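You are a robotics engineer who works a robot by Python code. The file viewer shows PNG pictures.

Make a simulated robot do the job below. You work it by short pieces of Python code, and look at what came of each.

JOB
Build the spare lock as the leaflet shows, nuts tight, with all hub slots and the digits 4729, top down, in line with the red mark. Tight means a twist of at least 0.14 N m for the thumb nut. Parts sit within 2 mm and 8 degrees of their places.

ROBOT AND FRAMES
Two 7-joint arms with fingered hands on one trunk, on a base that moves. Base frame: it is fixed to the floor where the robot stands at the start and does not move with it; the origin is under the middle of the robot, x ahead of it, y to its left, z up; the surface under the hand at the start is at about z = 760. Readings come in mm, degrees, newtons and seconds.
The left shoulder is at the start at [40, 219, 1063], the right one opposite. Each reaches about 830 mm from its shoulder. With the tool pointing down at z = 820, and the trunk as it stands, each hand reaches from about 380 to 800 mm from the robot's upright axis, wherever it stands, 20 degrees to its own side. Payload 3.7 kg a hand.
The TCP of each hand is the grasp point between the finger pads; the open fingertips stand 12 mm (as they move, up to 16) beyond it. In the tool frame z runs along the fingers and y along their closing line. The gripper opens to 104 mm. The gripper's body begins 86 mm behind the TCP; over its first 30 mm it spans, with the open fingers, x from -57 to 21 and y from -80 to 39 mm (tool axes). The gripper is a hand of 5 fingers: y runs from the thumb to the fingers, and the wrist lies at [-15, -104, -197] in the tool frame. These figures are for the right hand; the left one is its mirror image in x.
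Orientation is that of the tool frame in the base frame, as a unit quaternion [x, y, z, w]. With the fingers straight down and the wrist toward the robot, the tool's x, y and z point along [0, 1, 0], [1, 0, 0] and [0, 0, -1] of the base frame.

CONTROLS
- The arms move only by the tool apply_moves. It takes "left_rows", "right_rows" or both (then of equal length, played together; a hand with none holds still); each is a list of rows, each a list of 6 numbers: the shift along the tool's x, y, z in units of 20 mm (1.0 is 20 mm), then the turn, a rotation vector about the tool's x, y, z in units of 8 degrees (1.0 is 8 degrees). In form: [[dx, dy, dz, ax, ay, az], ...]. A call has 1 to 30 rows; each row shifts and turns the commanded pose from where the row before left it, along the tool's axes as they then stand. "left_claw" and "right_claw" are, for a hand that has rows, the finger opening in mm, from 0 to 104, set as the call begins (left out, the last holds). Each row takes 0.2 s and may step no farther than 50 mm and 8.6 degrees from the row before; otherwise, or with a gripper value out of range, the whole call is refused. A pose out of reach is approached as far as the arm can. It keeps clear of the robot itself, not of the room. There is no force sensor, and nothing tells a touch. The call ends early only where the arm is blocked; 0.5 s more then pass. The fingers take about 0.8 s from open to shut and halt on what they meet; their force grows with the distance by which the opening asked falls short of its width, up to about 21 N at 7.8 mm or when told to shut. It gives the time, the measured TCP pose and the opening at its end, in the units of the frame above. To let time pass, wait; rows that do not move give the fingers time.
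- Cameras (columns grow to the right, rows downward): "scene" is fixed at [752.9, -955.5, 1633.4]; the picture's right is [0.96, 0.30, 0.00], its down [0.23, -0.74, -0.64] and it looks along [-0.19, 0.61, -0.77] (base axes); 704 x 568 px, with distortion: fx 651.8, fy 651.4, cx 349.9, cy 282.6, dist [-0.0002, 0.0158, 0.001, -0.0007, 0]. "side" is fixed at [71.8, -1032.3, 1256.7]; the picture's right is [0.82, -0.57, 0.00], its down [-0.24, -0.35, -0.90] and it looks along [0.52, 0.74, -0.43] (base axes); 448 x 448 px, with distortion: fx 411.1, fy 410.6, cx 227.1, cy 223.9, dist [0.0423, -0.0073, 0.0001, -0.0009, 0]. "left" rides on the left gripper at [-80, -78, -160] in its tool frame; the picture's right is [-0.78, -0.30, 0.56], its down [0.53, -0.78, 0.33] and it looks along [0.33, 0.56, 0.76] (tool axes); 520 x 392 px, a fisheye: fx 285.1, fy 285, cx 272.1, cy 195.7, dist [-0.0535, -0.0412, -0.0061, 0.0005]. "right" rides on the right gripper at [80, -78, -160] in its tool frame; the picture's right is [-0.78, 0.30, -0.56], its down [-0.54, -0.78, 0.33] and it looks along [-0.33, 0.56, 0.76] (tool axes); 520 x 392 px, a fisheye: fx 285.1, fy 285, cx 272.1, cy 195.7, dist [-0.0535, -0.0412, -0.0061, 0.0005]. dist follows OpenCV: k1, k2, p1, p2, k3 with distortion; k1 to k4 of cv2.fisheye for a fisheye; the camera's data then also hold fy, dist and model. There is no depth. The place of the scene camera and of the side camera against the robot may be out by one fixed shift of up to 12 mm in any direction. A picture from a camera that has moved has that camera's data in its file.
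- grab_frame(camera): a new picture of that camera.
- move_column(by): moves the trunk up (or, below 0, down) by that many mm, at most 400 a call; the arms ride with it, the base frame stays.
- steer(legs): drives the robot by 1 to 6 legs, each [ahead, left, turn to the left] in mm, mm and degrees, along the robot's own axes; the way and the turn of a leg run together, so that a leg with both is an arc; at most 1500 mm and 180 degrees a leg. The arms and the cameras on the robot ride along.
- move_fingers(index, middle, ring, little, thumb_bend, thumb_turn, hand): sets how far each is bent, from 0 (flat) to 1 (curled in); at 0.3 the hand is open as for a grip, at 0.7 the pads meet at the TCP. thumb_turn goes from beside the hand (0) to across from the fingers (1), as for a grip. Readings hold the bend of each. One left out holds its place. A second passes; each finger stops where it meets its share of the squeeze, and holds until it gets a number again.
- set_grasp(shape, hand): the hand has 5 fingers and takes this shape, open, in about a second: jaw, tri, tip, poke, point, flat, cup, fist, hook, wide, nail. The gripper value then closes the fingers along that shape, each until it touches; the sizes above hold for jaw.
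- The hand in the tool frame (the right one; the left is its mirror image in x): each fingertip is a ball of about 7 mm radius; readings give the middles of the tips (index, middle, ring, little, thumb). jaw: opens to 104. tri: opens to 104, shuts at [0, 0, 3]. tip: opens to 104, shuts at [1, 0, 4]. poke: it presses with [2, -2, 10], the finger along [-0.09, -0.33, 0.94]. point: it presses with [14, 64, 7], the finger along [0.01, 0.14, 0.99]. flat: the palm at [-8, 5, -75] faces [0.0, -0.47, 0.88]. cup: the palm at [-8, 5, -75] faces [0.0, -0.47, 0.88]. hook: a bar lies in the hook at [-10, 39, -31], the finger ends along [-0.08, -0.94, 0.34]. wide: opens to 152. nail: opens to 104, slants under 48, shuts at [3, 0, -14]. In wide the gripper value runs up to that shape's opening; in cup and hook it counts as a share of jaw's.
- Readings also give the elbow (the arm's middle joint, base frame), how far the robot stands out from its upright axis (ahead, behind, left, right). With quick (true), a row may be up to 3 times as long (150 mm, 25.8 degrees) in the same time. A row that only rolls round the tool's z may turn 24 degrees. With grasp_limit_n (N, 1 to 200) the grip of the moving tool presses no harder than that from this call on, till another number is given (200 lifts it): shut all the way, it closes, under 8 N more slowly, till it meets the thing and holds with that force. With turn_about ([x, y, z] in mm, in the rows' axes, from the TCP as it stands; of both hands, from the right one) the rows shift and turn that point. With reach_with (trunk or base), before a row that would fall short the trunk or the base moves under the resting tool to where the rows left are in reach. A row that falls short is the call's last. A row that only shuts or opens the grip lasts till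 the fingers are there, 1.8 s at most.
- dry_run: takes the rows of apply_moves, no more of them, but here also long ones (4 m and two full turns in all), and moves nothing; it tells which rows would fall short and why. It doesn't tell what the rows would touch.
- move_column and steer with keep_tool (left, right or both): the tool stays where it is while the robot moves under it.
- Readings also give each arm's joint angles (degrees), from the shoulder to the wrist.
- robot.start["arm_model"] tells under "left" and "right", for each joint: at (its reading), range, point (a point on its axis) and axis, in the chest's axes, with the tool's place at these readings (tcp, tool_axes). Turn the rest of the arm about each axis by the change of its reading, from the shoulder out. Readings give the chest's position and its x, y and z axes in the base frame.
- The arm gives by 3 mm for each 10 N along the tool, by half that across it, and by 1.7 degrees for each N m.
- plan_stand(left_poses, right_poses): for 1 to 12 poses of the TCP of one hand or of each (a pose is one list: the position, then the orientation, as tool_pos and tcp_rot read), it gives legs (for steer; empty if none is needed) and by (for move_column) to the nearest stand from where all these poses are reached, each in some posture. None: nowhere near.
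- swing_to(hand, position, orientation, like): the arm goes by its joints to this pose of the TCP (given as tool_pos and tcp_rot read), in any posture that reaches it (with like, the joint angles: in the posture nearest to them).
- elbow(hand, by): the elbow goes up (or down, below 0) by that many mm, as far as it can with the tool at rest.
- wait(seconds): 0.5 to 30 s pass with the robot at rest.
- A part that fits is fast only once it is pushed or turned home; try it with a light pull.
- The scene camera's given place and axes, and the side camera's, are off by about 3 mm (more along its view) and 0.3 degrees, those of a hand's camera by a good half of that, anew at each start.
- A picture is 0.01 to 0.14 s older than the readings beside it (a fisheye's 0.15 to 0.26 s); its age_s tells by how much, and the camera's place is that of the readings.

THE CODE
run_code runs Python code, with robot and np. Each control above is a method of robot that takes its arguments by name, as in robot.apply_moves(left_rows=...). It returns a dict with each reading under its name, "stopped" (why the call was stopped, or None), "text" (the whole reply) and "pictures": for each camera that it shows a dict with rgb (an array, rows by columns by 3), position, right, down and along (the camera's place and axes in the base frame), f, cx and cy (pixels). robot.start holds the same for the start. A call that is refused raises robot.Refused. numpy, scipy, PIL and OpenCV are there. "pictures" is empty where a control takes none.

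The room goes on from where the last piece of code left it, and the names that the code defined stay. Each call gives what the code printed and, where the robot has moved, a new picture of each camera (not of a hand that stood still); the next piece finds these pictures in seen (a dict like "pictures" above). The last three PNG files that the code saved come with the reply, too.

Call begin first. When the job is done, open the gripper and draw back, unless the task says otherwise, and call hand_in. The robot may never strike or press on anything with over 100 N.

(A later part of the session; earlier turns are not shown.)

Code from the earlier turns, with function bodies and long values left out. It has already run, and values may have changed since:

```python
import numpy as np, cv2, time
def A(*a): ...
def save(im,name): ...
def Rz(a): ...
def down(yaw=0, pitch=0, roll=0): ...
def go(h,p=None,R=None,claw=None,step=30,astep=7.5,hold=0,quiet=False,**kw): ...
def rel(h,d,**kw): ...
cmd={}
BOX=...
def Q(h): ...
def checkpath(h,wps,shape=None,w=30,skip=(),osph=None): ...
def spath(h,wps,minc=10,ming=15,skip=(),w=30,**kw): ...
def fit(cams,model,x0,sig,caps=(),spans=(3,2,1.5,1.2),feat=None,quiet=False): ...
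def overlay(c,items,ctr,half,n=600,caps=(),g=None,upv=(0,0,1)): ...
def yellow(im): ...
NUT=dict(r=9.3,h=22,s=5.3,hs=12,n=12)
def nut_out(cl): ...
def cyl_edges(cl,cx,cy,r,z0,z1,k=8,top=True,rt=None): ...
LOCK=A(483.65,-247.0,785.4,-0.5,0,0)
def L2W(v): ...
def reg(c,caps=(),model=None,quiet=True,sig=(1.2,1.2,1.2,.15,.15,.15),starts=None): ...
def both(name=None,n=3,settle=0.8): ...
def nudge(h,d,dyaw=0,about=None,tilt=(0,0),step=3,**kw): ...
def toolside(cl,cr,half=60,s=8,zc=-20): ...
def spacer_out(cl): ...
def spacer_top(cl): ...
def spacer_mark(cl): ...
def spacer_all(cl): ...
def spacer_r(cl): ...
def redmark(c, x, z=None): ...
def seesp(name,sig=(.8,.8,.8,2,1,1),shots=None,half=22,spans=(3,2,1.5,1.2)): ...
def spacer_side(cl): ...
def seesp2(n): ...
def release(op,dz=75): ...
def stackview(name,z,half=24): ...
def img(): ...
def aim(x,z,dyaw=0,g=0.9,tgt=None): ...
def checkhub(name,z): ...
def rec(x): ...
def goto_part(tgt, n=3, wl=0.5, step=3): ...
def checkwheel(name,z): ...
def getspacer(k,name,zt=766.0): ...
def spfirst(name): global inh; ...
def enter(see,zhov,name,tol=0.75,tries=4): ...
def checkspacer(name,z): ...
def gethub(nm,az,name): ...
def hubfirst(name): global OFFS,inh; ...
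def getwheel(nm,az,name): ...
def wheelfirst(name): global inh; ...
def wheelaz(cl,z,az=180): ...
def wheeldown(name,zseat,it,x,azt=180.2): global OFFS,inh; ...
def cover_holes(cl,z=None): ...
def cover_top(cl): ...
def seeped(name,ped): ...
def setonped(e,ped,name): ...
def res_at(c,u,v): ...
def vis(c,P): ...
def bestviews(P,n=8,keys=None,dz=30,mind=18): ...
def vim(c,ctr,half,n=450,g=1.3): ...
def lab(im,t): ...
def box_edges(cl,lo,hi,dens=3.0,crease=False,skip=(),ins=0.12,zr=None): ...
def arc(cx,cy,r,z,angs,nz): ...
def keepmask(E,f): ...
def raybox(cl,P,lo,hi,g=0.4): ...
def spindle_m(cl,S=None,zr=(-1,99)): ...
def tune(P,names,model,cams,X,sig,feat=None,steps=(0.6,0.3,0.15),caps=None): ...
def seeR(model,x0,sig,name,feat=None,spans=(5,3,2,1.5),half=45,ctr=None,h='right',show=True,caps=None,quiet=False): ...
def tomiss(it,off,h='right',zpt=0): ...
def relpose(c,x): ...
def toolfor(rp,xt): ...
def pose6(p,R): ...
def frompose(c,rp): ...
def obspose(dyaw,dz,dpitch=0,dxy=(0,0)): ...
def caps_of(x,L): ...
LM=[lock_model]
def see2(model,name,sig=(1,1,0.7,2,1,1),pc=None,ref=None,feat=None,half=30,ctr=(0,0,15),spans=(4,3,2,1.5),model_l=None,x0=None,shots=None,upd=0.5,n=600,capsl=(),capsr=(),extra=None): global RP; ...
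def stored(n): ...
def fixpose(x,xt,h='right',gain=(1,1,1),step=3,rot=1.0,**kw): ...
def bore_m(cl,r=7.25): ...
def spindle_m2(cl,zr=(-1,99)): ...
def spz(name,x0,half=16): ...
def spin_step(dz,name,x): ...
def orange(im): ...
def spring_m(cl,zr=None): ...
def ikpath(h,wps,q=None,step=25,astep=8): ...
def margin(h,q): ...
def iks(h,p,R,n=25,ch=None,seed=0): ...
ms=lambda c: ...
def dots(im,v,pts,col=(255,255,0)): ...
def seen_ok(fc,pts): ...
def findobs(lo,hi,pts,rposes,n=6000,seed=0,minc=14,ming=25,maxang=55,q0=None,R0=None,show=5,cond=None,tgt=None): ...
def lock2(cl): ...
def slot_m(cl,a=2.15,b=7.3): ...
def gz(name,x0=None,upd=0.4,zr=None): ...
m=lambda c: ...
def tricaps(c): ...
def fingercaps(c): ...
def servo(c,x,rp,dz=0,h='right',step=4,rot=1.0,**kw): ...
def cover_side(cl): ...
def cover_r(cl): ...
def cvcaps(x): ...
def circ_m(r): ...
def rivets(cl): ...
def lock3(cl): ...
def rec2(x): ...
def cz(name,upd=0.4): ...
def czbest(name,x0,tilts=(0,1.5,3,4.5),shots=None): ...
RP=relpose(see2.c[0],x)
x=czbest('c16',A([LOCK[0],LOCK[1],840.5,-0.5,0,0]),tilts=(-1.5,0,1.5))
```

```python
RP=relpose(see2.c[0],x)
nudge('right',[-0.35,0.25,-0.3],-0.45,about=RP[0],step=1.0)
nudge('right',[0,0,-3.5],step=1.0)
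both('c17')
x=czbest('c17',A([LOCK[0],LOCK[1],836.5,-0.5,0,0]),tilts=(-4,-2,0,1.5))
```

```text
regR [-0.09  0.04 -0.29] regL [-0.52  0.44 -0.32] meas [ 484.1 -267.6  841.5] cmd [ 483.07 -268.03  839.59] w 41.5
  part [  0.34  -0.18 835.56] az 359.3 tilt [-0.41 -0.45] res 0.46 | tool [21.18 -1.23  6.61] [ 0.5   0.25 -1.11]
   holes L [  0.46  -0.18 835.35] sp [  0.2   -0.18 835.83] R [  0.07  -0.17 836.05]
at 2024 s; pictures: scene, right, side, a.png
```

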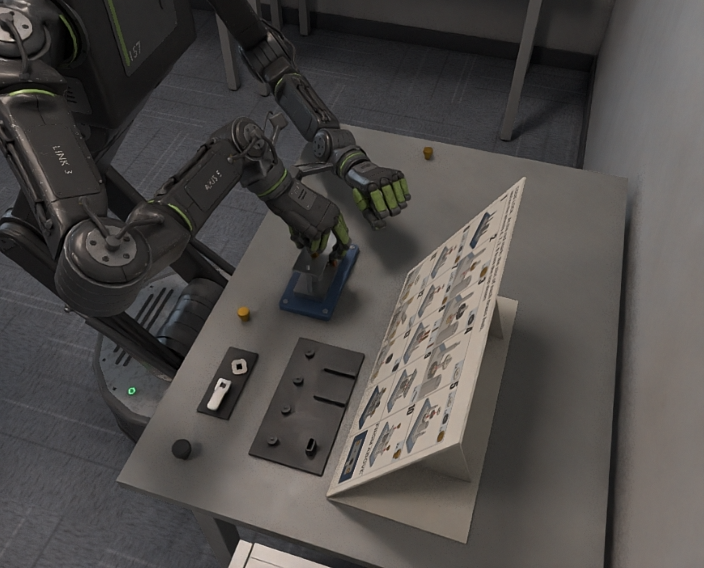

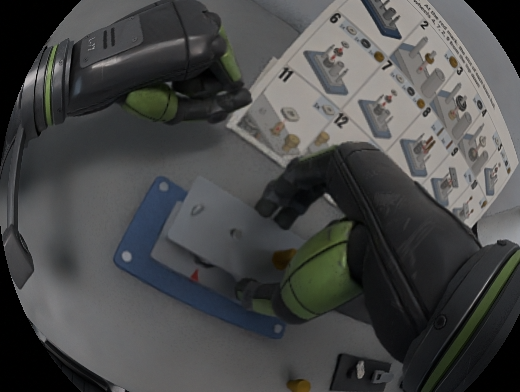

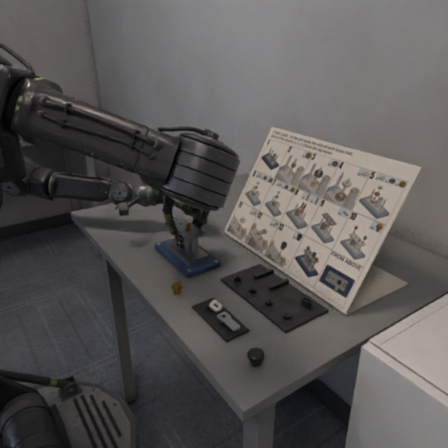

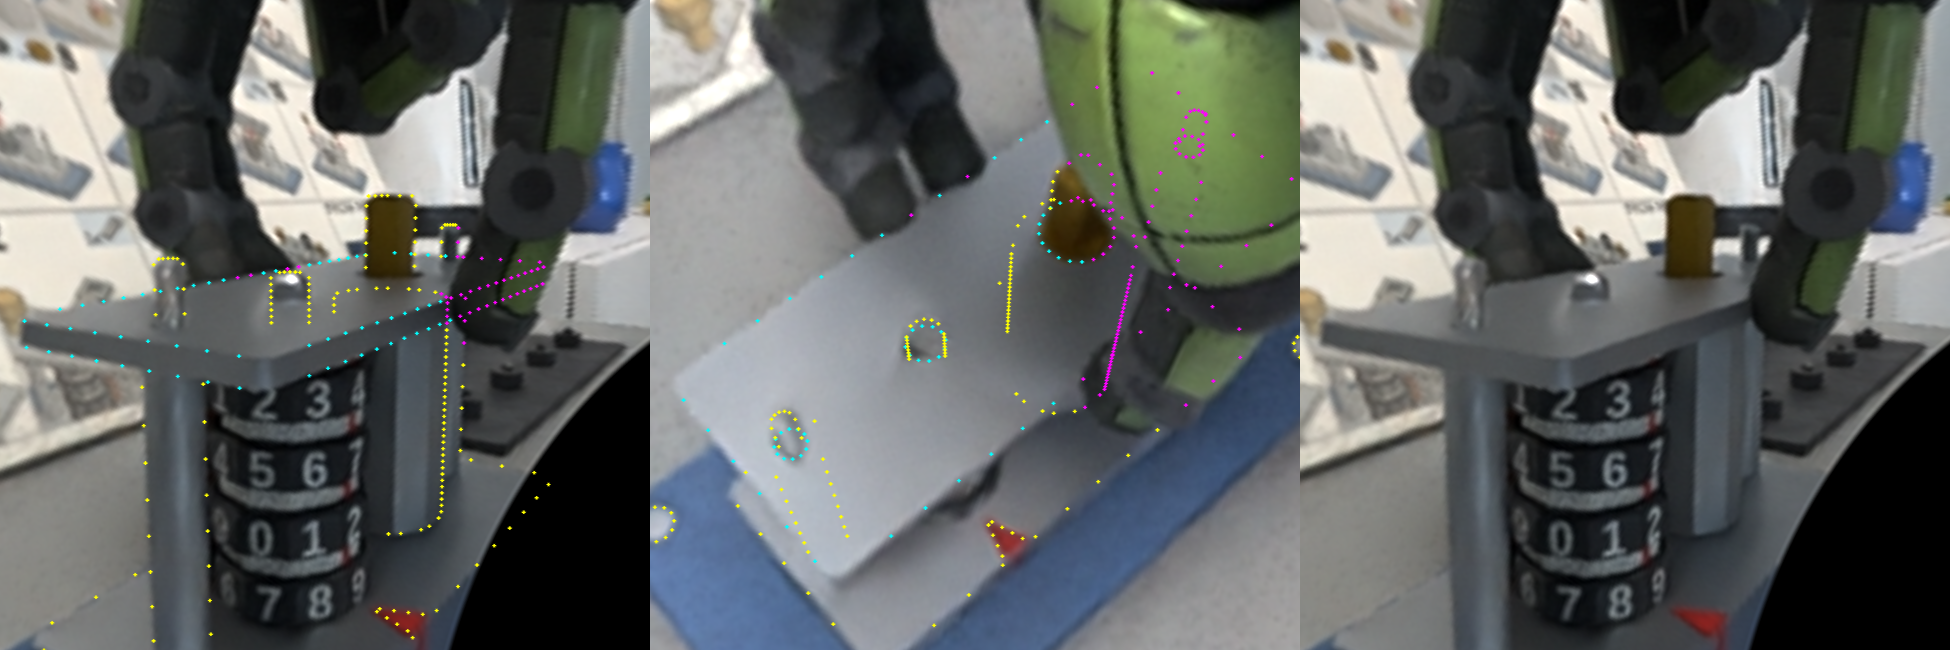

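```python
go('right',claw=57,hold=3,quiet=True)
rel('right',(0,0,22),step=4,quiet=True); rel('right',(0,-15,45),step=10,quiet=True)
def lock4(cl):
    E=lock3(cl); z0=50.
    E=keepmask(E,lambda P:~raybox(cl,P,[-24,-79.2,z0],[24,39.2,z0+4],g=0.8)&~((P[:,2]>z0-1)&(P[:,2]<z0+5)))
    return E
cr,cl=both('c18'); cr=reg(cr,caps=fingercaps(cr),model=lock4); cl=reg(cl,model=lock4)
mm=lambda cp: cover_top(cp) if cp[2]>100 else cover_side(cp)
XCV=fit([cr,cl],mm,A([LOCK[0],LOCK[1],835.4,-0.5,0,0]),(0.6,0.6,0.8,0.5,0.7,0.7),caps=fingercaps(cr))
print(XCV-A([LOCK[0],LOCK[1],835.4,-0.5,0,0]))
save(np.hstack([overlay(cl,[(cover_side,XCV),(lock4,LOCK,(255,255,0))],A([483.5,-260,830]),62,650),overlay(cr,[(cover_top,XCV),(lock4,LOCK,(255,255,0))],A([483.5,-260,830]),75,650),overlay(cl,[],A([483.5,-250,815]),45,650)]),'a.png')
for z in (785.2,797.2,809.2): r=wheelaz(cl,z)
```

```text
fit [ 483.59 -246.81  835.16   -0.52    0.27   -0.18] sd [0.09 0.09 0.04 0.13 0.06 0.1 ] res 0.40 n [80, 82]
[-0.06  0.19 -0.24 -0.02  0.27 -0.18]
wheel at [ -0.06  -0.19 785.27] az 178.9 from 4 digits
wheel at [  0.2    0.63 797.17] az 177.3 from 3 digits
wheel at [  0.22   0.47 809.32] az 178.2 from 3 digits
at 2030 s; pictures: scene, right, side, a.png
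```

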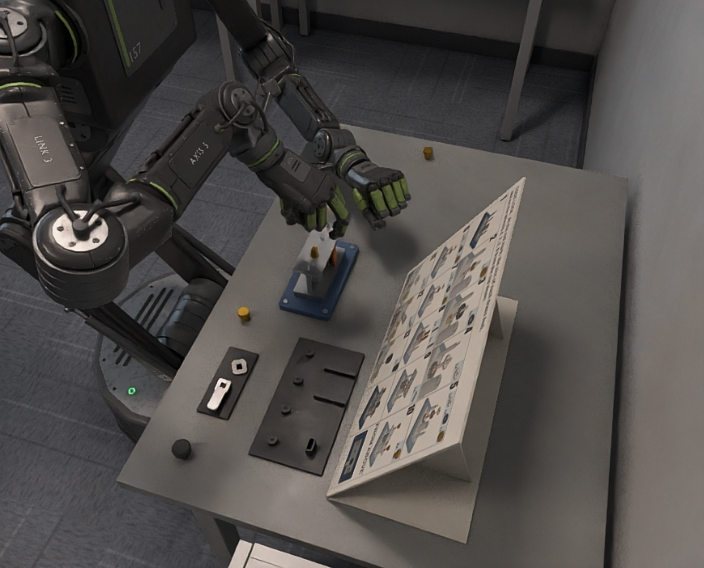

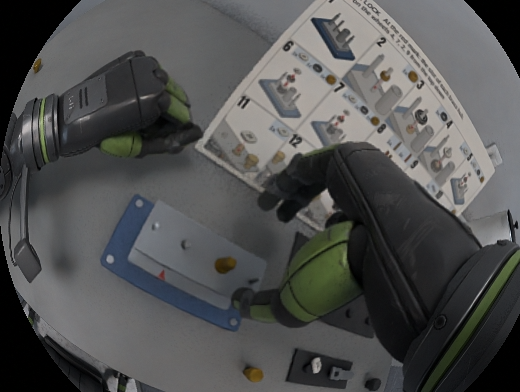

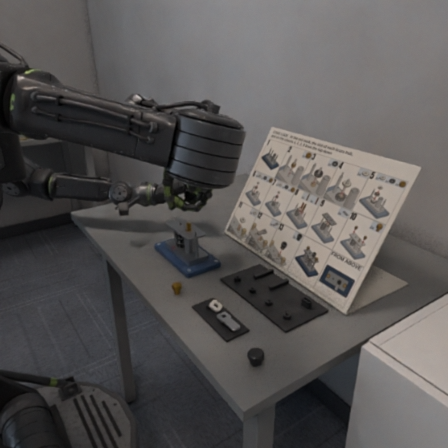

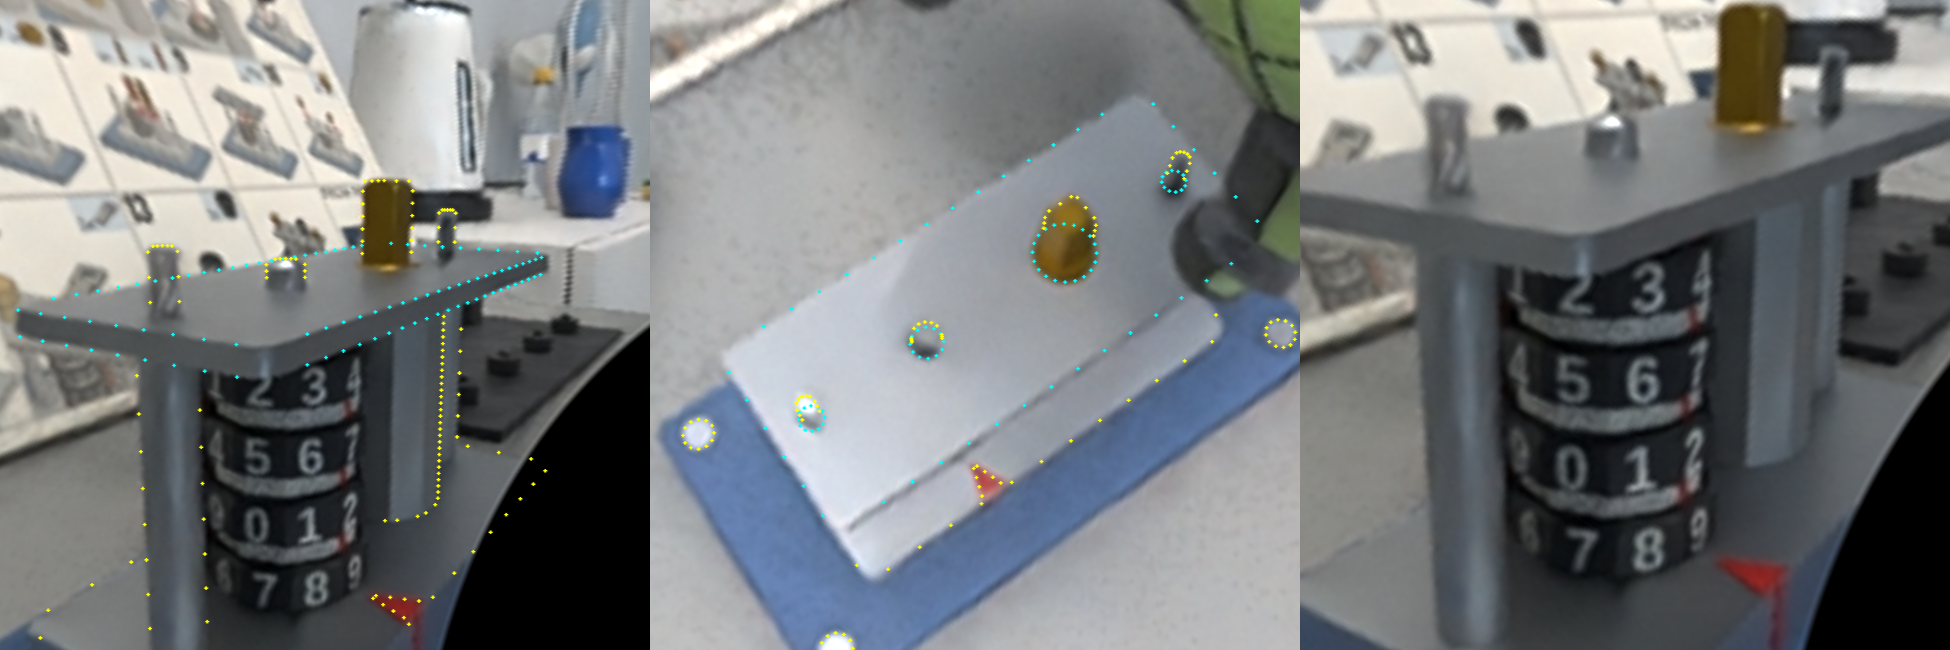

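```python
def lock5(cl):
    E=lock4(cl)
    C=cover_top(cl-A([0,0,49.9])) if cl[2]>130 else cover_side(cl-A([0,0,49.9]))
    C=[(P+[0,0,49.9],T,N) for P,T,N in C if len(P)>0]
    C=keepmask(C,lambda P:(np.abs(P[:,0])>20)|(P[:,1]>36)|(P[:,1]<-76))
    return E+C
LM[0]=lock5
BOX['lock']=([455,-330,760],[512,-203,858]); BOX['tray']=([485,-605,760],[600,-397,780])
xn=A([392.94,-386.47,760,70.95,0,0])
RNUT=lambda R:(A([0,1.3,20.5]),R.T@Rz(0))
R=down(40); p=xn[:3]+[0,0,60]-R@A([0,1.3,20.5])*[1,1,0]
go('right',claw=32,hold=1,quiet=True)
ok=spath('right',[(A([440,-340,900.]),down(25)),(A([p[0],p[1],880.]),R),(A([p[0],p[1],812.]),R)],w=32,step=16,skip=('table','nut2'))
print(Q('right'))
xn,it,c=seeR(nut_out,xn,(3,3,0.3,10,0.1,0.1),'n2a',feat=yellow,ctr=[0,0,12],half=30,spans=(8,5,3,2,1.5))
```

```text
clear 27 lock, gap 98; every row is in reach
right at [ 392.2 -387.2  816.6] err [0.26 0.11 4.6 ] [-0.01  0.26  0.05] w 33.7 t 2034.3
[  63.2   81.7 -103.7  133.5   35.   -31.7   35. ]
fit [ 392.28 -387.76  759.91   58.66   -0.01   -0.01] sd [0.23 0.13 0.3  2.68 0.1  0.1 ] res 0.61 n [35]
  in tool [-1.59  0.63 56.9 ] [18.68 -0.26 -0.17] meas [ 390.4 -387.5  817. ] w 33.7
at 2035 s; pictures: scene, right, side, a.png
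```

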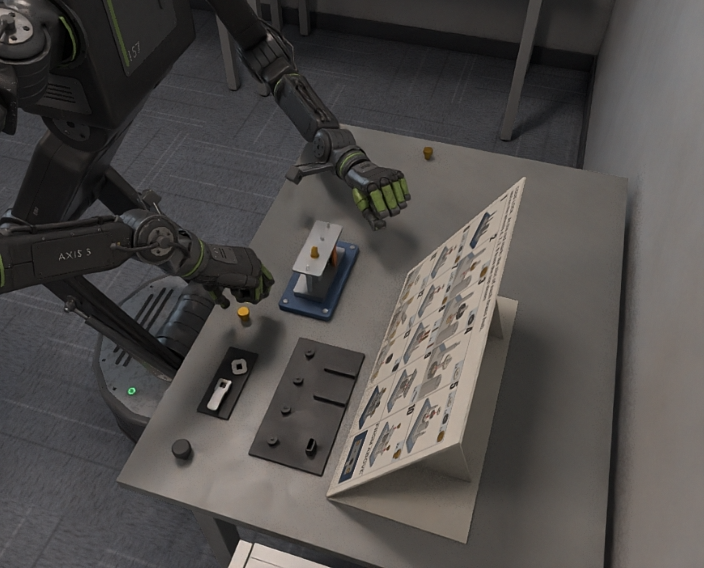

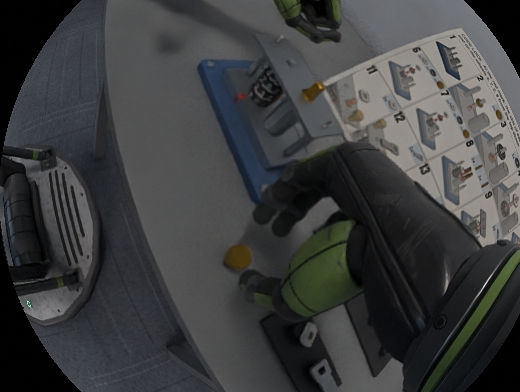

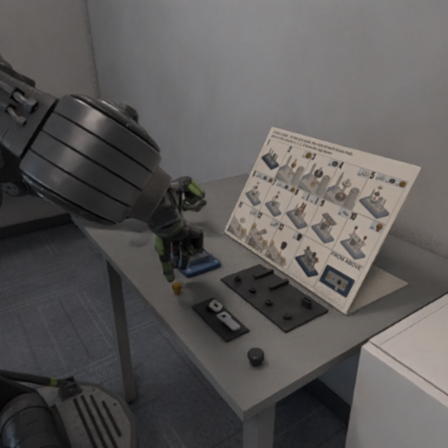

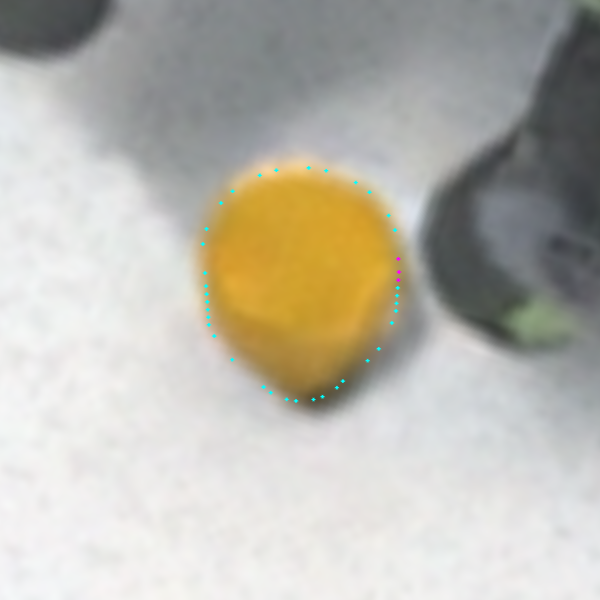

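```python
def toz(it,tgt,dz=0,h='right',step=4):
    Rm=cmd[h][1]; nudge(h,Rm@(it[0]-A(tgt))+[0,0,dz],step=step)
NT=A([0,1.3,20.6])
toz(it,NT,dz=14)
xn,it,c=seeR(nut_out,xn,(2,2,0.3,10,0.1,0.1),'n2b',feat=yellow,ctr=[0,0,12],half=30); i0=img()
toz(it,NT,dz=0,step=3)
xn,it,c=seeR(nut_out,xn,(2,2,0.3,10,0.1,0.1),'n2c',feat=yellow,ctr=[0,0,12],half=30)
save(np.hstack([i0,img()]),'a.png'); print(c['tips'][[0,1,4]])
```

```text
fit [ 394.29 -387.59  759.8    61.75   -0.01   -0.02] sd [0.23 0.09 0.29 2.45 0.1  0.1 ] res 0.55 n [40]
  in tool [ 0.55  2.57 35.05] [21.77 -0.26 -0.19] meas [ 392.4 -389.8  794.8] w 33.7
fit [ 393.86 -387.69  759.68   47.11   -0.01   -0.03] sd [0.23 0.09 0.29 2.24 0.1  0.1 ] res 0.57 n [38]
  in tool [-1.28  1.21 17.87] [ 7.16 -0.27 -0.19] meas [ 392.3 -388.   775.8] w 33.7
[[  9.1  23.3   3.7]
 [ -8.9  22.6   4.8]
 [ -0.2 -23.8   3.5]]
at 2039 s; pictures: scene, right, side, a.png
```

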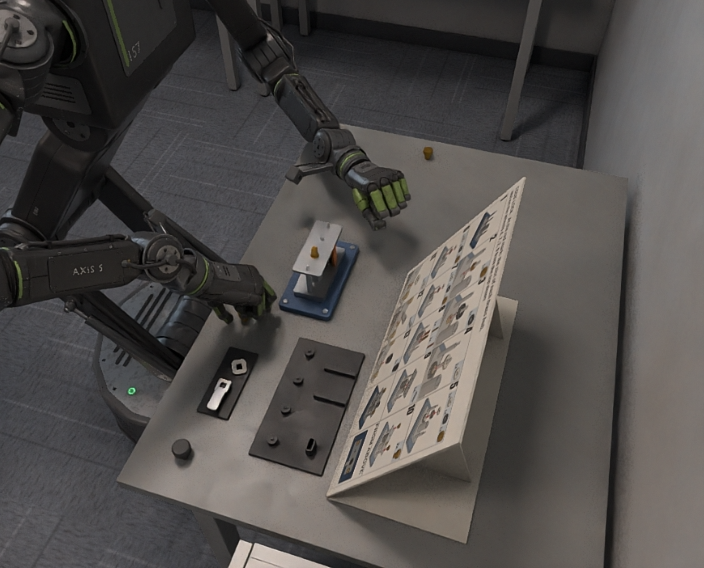

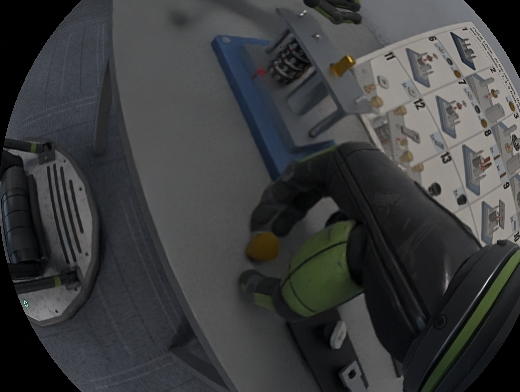

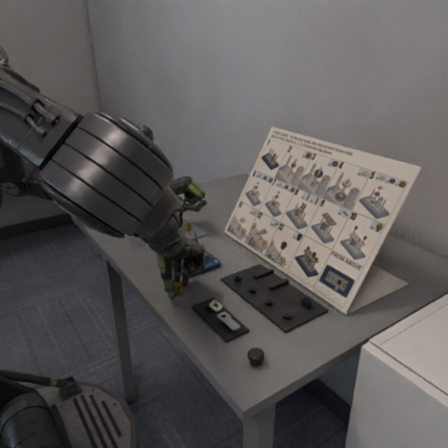

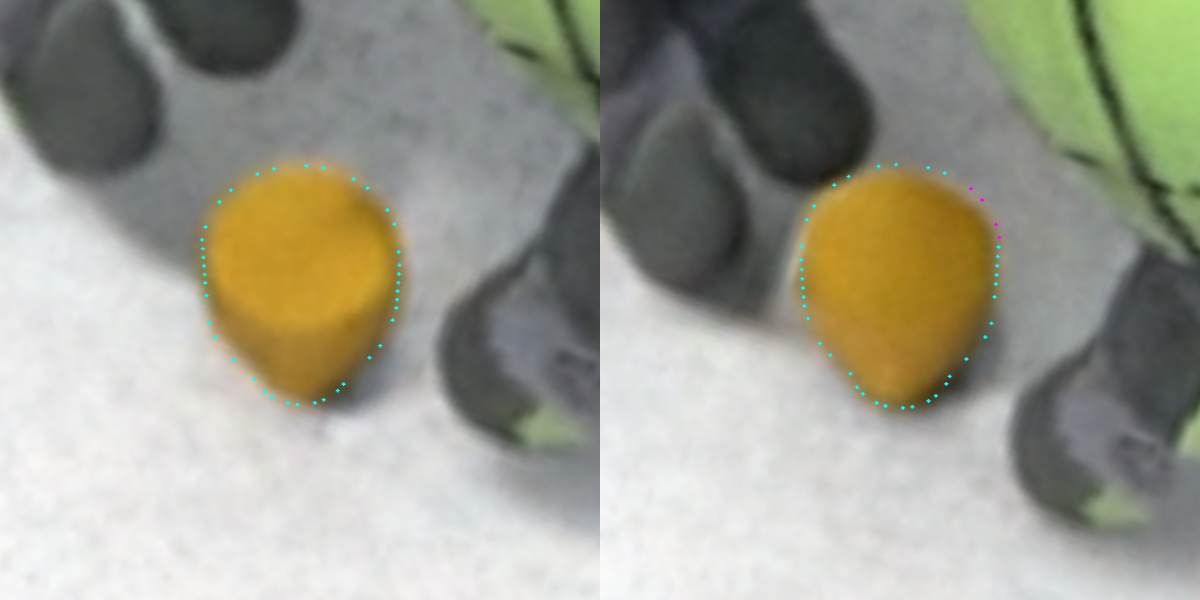

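```python
toz(it,NT,dz=0.5,step=2)
xn,it,c=seeR(nut_out,xn,(2,2,0.3,10,0.1,0.1),'n2d',feat=yellow,ctr=[0,0,12],half=30); i0=img()
if abs(it[0][2]-20.6)<1.3 and np.hypot(it[0][0],it[0][1]-1.3)<1.5:
    go('right',claw=20,hold=2,quiet=True,grasp_limit_n=8)
    go('right',claw=0,hold=4,quiet=True,grasp_limit_n=8)
    xn,it,c=seeR(nut_out,xn,(2,2,0.3,10,2,2),'n2e',feat=yellow,ctr=[0,0,12],half=30)
    save(np.hstack([i0,img()]),'a.png'); print(c['tips'][[0,1,4]])
```

```text
fit [ 393.96 -387.73  759.56   45.42   -0.02   -0.04] sd [0.22 0.1  0.29 2.04 0.1  0.1 ] res 0.69 n [42]
  in tool [ 1.35  1.12 21.85] [ 5.43 -0.26 -0.21] meas [ 394.  -389.6  781.2] w 33.7
fit [ 393.7  -389.41  759.6    46.64   -0.61    1.13] sd [0.25 0.24 0.3  3.93 0.85 0.99] res 0.37 n [19]
  in tool [ 0.18 -0.2  21.82] [6.64 1.02 0.1 ] meas [ 394.  -389.5  781.2] w 10.2
[[  9.3  12.    4.4]
 [ -7.4  13.    4.6]
 [ -1.6 -15.1   3.5]]
at 2045 s; pictures: scene, right, side, a.png
```

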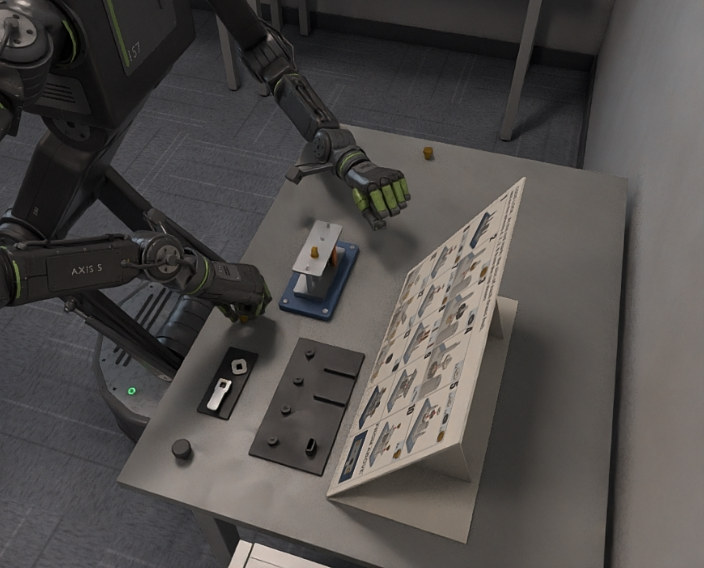

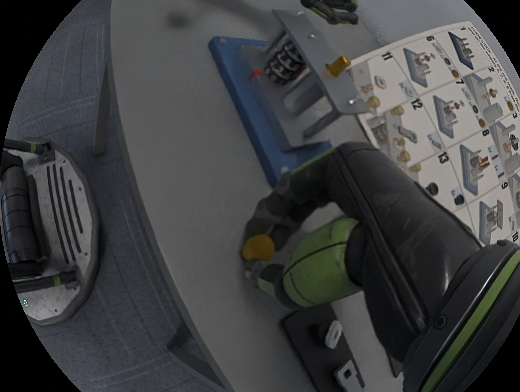

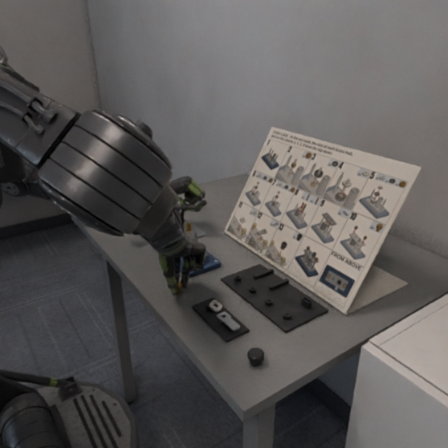

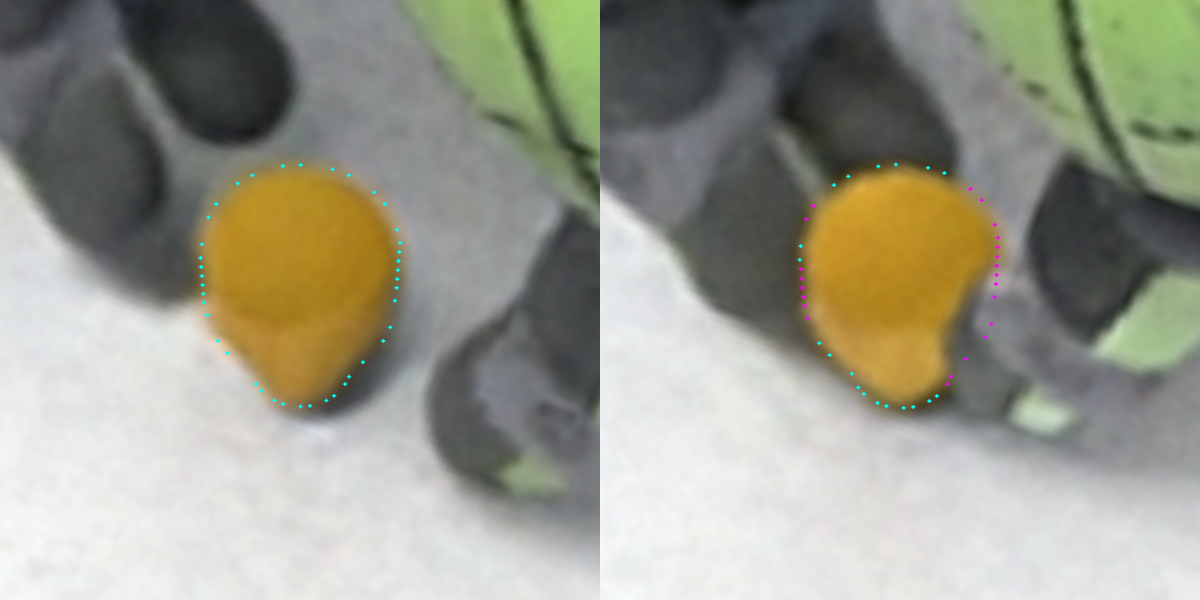

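```python
RP=relpose(c,xn)
BOX.pop('nut2')
rel('right',(0,0,30),step=6,quiet=True)
SL_=L2W([0,30,0])[:2]; SR_=L2W([0,-70,0])[:2]; print(SL_,SR_)
R=down(60); pt=A([*SL_,858])-R@RP[0]
ok=spath('right',[(A([400,-385,905.]),down(40)),(A([pt[0],pt[1],905.]),R)],w=12,step=16)
go('right',pt,R,step=6,quiet=True)
print(Q('right'))
for y1 in (110,-60):
    W=[(A([*SL_,862.]),down(y)) for y in np.linspace(60,y1,6)]
    print(y1,checkpath('right',W,w=24,skip=('lock',)))
def nut_side(cl):
    E=cyl_edges(cl,0,0,NUT['s'],0,NUT['hs'],k=6,top=False)+cyl_edges(cl,0,0,NUT['r']+0.15,NUT['hs'],NUT['h'],k=4,top=False)
    a0=np.degrees(np.arctan2(cl[1],cl[0])); an=np.linspace(-55,55,7)
    E.append(arc(0,0,NUT['s']-0.2,0,a0+an+(0 if cl[2]>0 else 180),-1))
    E.append(arc(0,0,NUT['r'],NUT['h'],a0+an+(180 if cl[2]>NUT['h'] else 0),1))
    return E
NCAP=[([0,0,4],[0,0,12],6),([0,0,17],[0,0,17.5],11)]
x=see2(nut_out,'n2f',pc=NCAP,ref=SL_,model_l=nut_side,feat=yellow,half=28,ctr=(0,0,5),sig=(1.2,1.2,1.2,8,2,2),upd=0,spans=(5,3,2,1.5))
```

```text
[ 483.91 -217.  ] [ 483.04 -317.  ]
clear 35 lock, gap 34; every row is in reach
right at [ 486.3 -215.5  908.4] err [2.13 1.42 3.4 ] [-0.24  0.42 -0.13] w 9.2 t 2050.5
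[ 78.5  46.3 -96.3 119.4  63.9 -46.2  20. ]
110 clear 74 blue, gap 12; every row is in reach
-60 clear 74 blue, gap 16; every row is in reach
regR [ 0.11 -0.3   0.37] regL [-0.71  0.2  -1.19] meas [ 486.3 -217.   883.1] cmd [ 484.17 -216.92  879.82] w 10.0
  part [  1.24   0.5  862.83] az 62.4 tilt [-0.7  -1.92] res 0.52 | tool [ 0.1  -0.78 20.23] [ 2.48 -0.73 -2.28]
at 2053 s; pictures: scene, right, side, a.png
```

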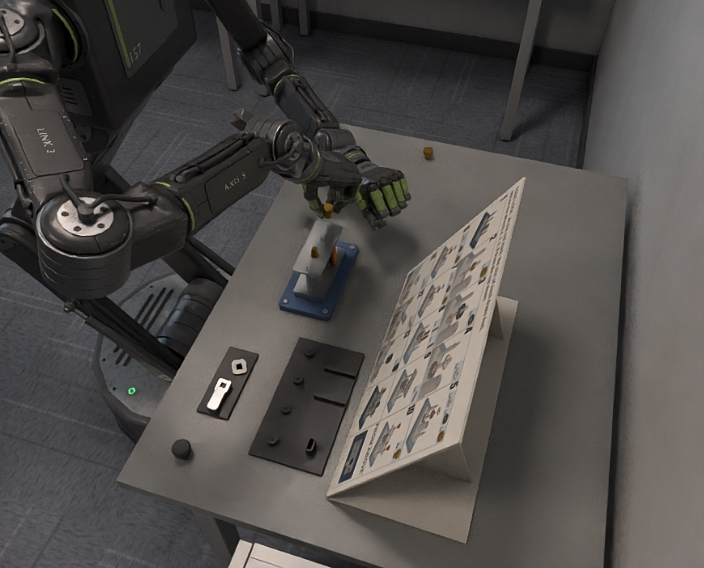

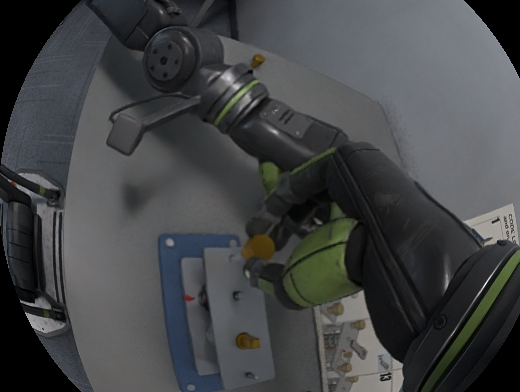

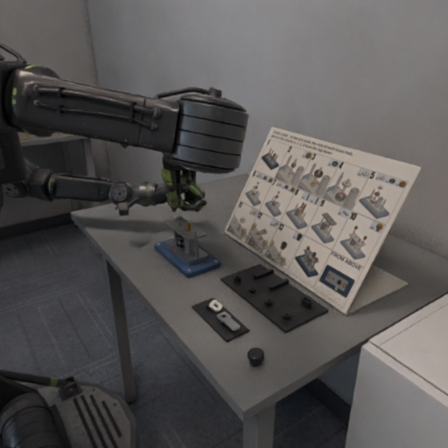

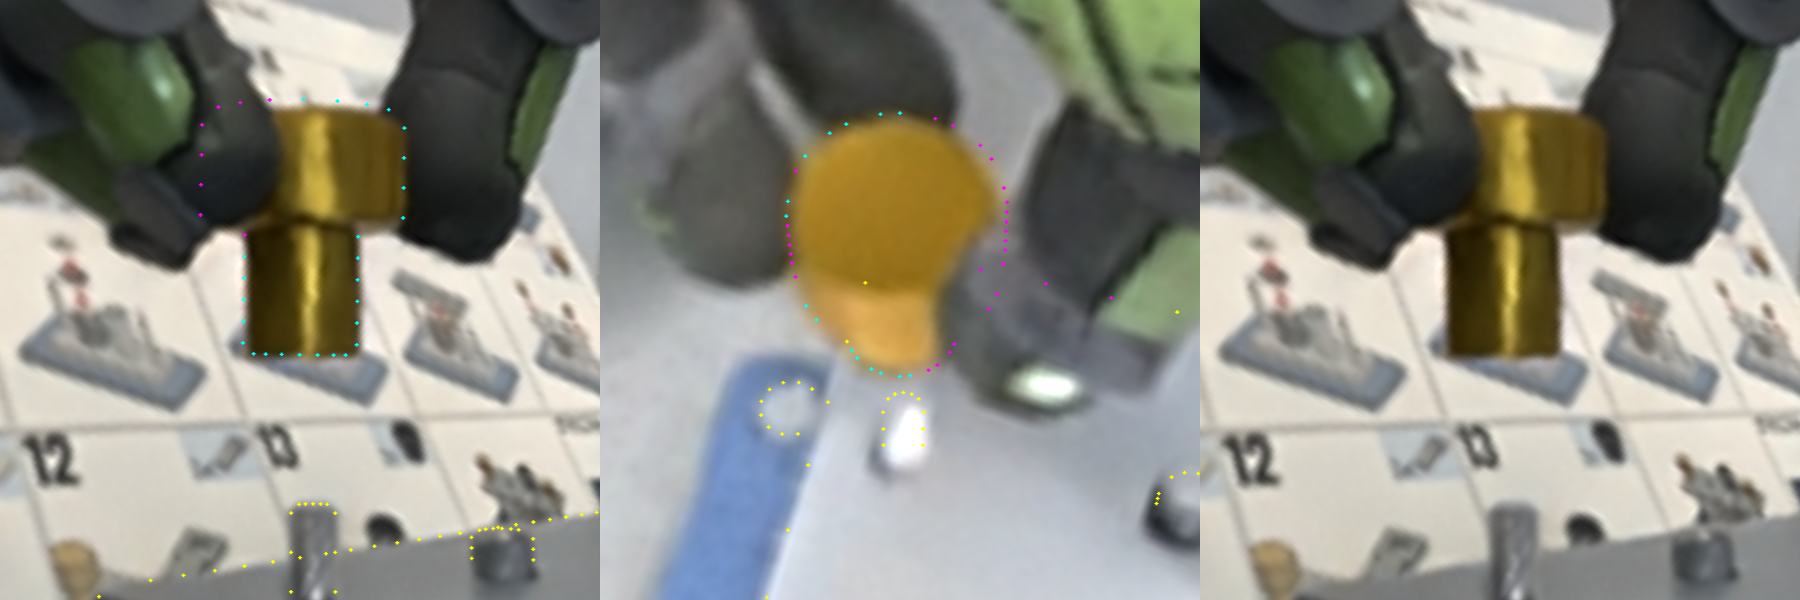

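```python
RP=relpose(see2.c[0],x)
OBS2=obspose(5,0,0); spath('left',[OBS2],step=10)
NUT['h']=21.5
def nz(name,ref,upd=0.5,x0=None,zr=None,half=22):
    ml=nut_side if zr is None else (lambda c:keepmask(nut_side(c),lambda P:P[:,2]>zr))
    return see2(nut_out,name,pc=NCAP,ref=ref,model_l=ml,feat=yellow,half=half,ctr=(0,0,7),sig=(0.8,0.8,0.8,0.5,1.2,1.2),upd=upd,spans=(4,3,2,1.5),x0=x0)
fixpose(x,[*SL_,853.5,x[3],0,0],step=3,rot=0.7)
x=nz('n2g',SL_)
```

```text
clear 41 lock, gap 29; every row is in reach
left at [ 595.3 -177.9  832.4] err [ 5.42 -2.03 -1.64] [-0.03  0.08 -0.02] w 95.9 t 2054.1
regR [-0.57 -0.06 -0.08] regL [-0.47  0.44 -0.74] meas [ 485.  -217.4  872.8] cmd [ 483.33 -217.57  870.5 ] w 9.1
  part [  0.19  -0.4  853.04] az 62.4 tilt [-1.56  0.46] res 0.52 | tool [-0.16 -0.89 20.41] [ 2.54  1.05 -2.11]
at 2057 s; pictures: scene, right, left, side, a.png
```

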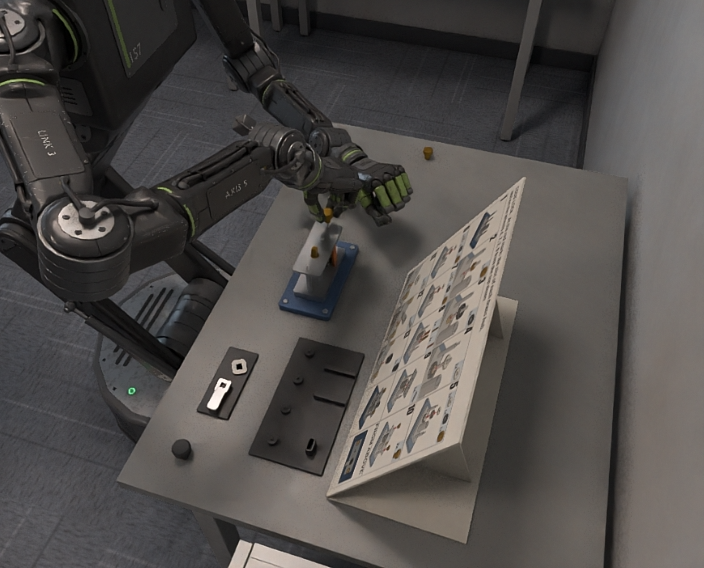

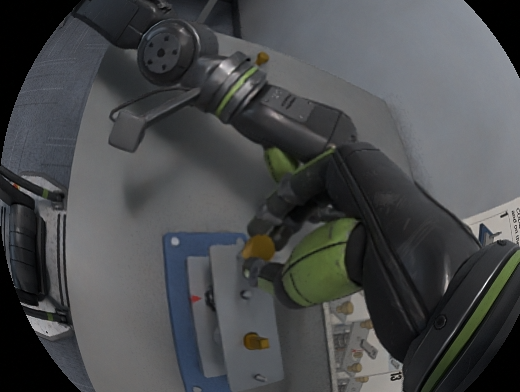

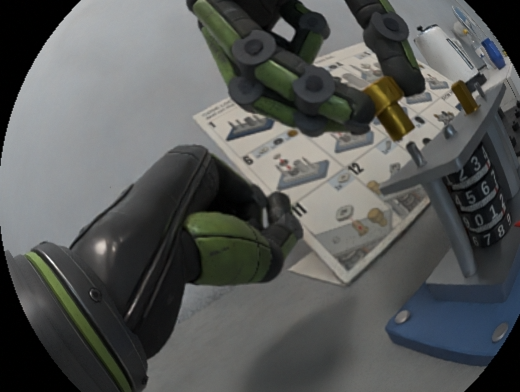

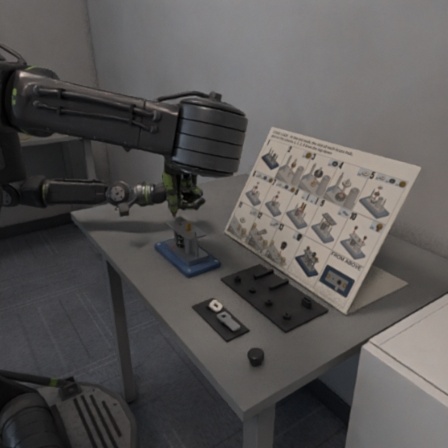

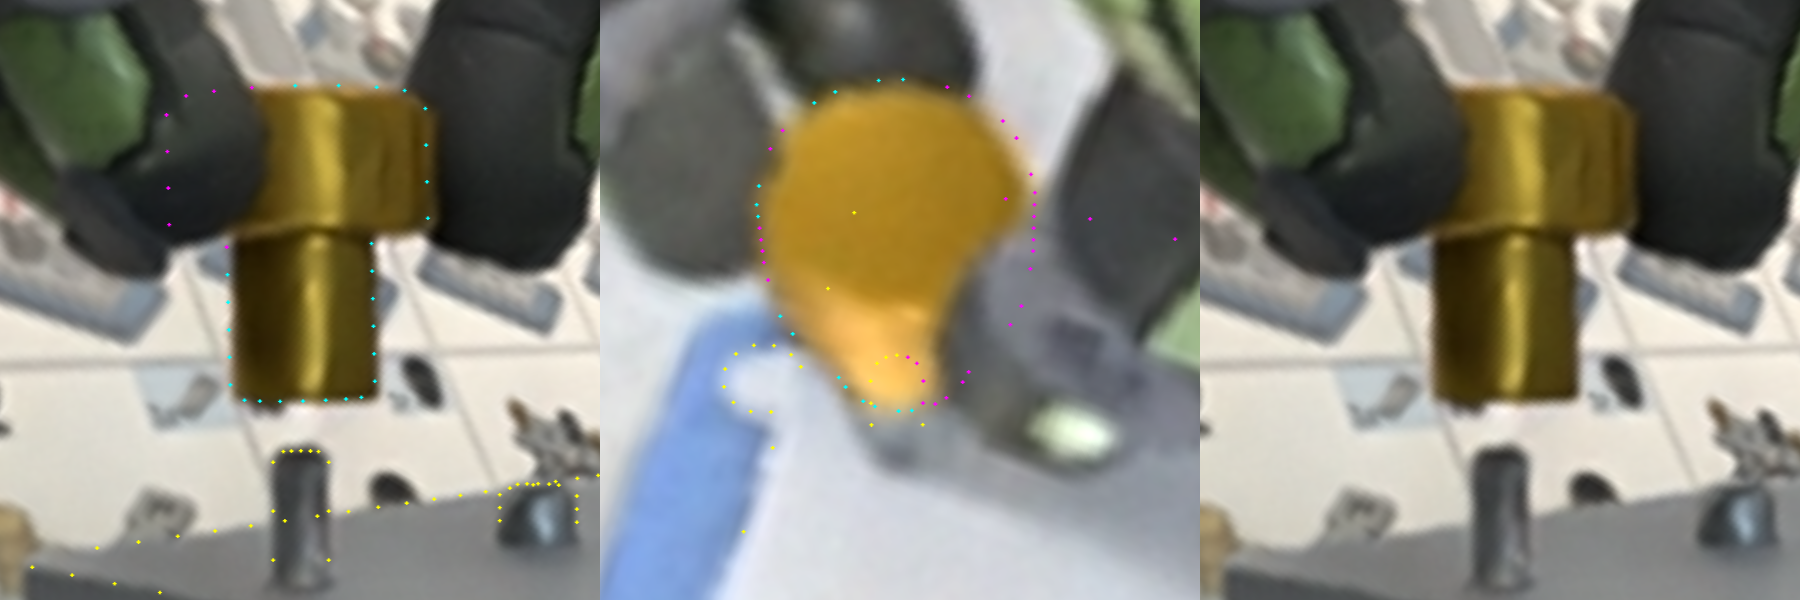

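```python
_fit=fit
def fit(cams,model,x0,sig,caps=(),spans=(3,2,1.5,1.2),feat=None,quiet=False,extra=None):
    if isinstance(feat,tuple):
        cs=[]
        for c,f in zip(cams,feat):
            d=dict(c)
            if f is not None: d['rgb']=np.repeat(np.clip(f(c['rgb'].astype(np.float32)),1,None)[...,None],3,2)
            cs.append(d)
        cams=cs;feat=None
    x=_fit(cams,model,x0,sig,caps=caps,spans=spans,feat=feat,quiet=quiet,extra=extra)
    return x
_fit.__globals__['fit'].res=0
import types
def nz(name,ref,upd=0.5,x0=None,zr=None,half=22,shots=None):
    ml=nut_side if zr is None else (lambda c:keepmask(nut_side(c),lambda P:P[:,2]>zr))
    return see2(nut_out,name,pc=NCAP,ref=ref,model_l=ml,feat=(yellow,None),half=half,ctr=(0,0,7),sig=(0.8,0.8,0.8,0.5,1.2,1.2),upd=upd,spans=(4,3,2,1.5),x0=x0,shots=shots)
x=nz('n2g',SL_,shots=stored('n2g'),x0=x)
fixpose(x,[*SL_,850.0,x[3],0,0],step=1.5,rot=0.7)
x=nz('n2h',SL_)
```

```text
regR [-0.56 -0.06 -0.1 ] regL [-0.47  0.44 -0.74] meas [ 485.  -217.4  872.8] cmd [ 483.33 -217.57  870.5 ] w 9.1
  part [  0.02  -0.68 852.84] az 62.5 tilt [-1.73  0.56] res 0.46 | tool [-0.16 -1.2  20.64] [ 2.6   1.25 -2.11]
regR [-0.51  0.02  0.53] regL [-0.38  0.3  -0.78] meas [ 484.9 -216.3  871.1] cmd [ 483.19 -217.26  867.65] w 10.0
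  part [  0.52   0.23 850.  ] az 62.5 tilt [-0.92  0.58] res 0.44 | tool [-0.27 -1.28 20.14] [ 2.62  1.75 -1.99]
at 2058 s; pictures: scene, right, side, a.png
```

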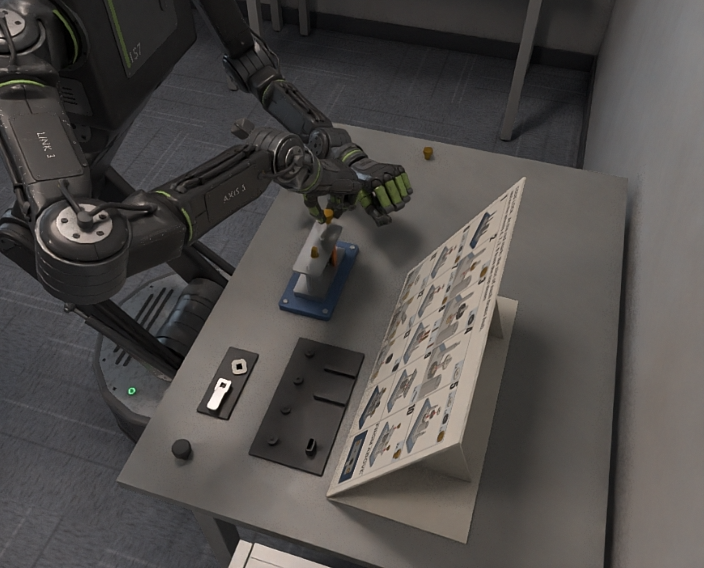

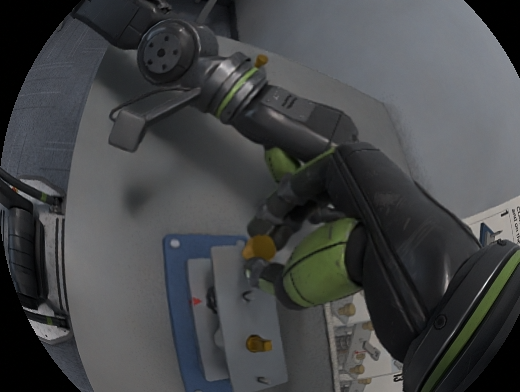

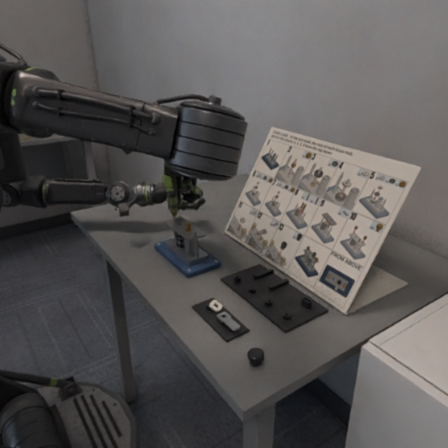

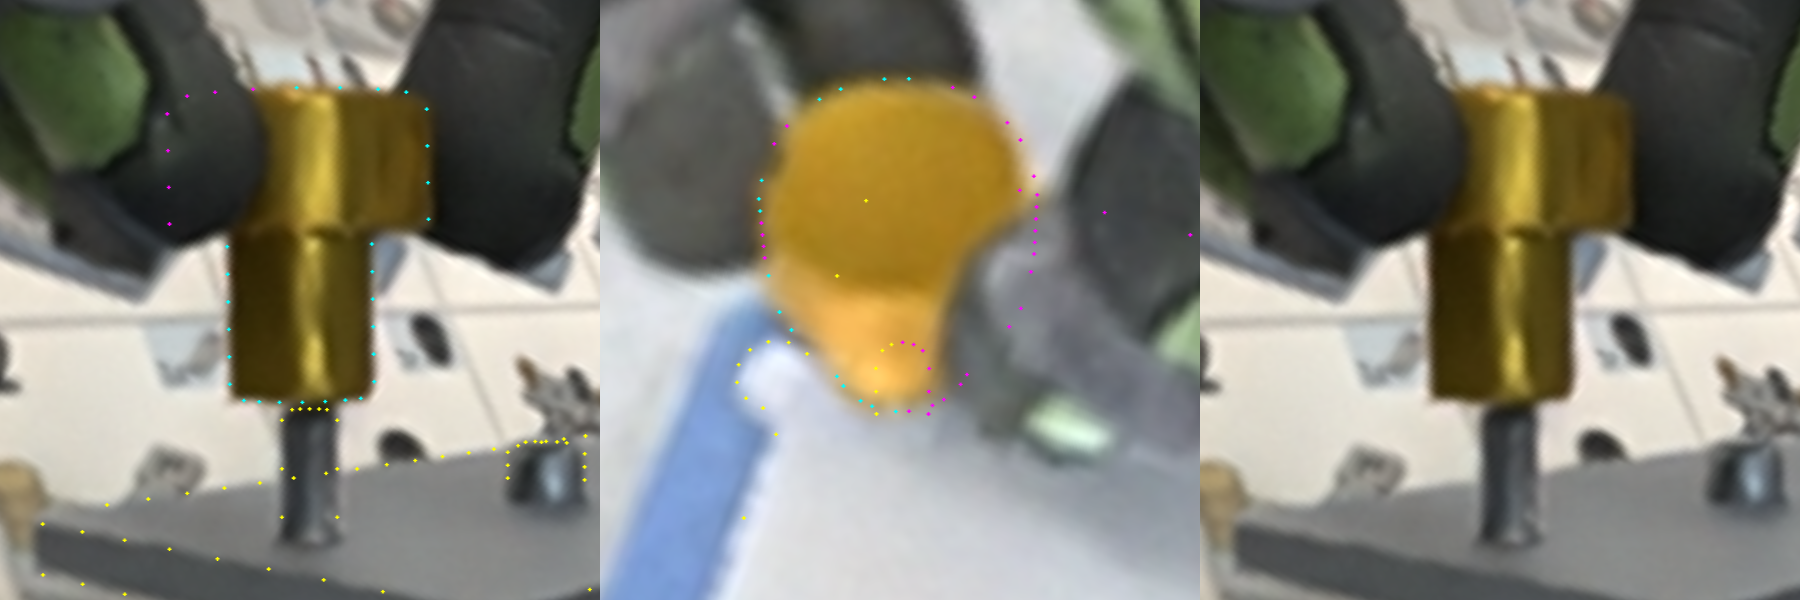

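```python
nudge('right',[-0.45,-0.25,-0.2],step=1)
nudge('right',[0,0,-3],step=0.8)
x=nz('n2i',SL_,upd=0.2)
```

```text
regR [-0.22 -0.01  0.29] regL [-0.37  0.34 -0.78] meas [ 484.2 -217.4  867.1] cmd [ 482.74 -217.51  864.45] w 10.1
  part [ -0.23  -0.2  846.57] az 62.5 tilt [-0.47  0.25] res 0.39 | tool [-0.23 -1.09 20.37] [ 2.64  1.21 -2.  ]
at 2061 s; pictures: scene, right, side, a.png
```

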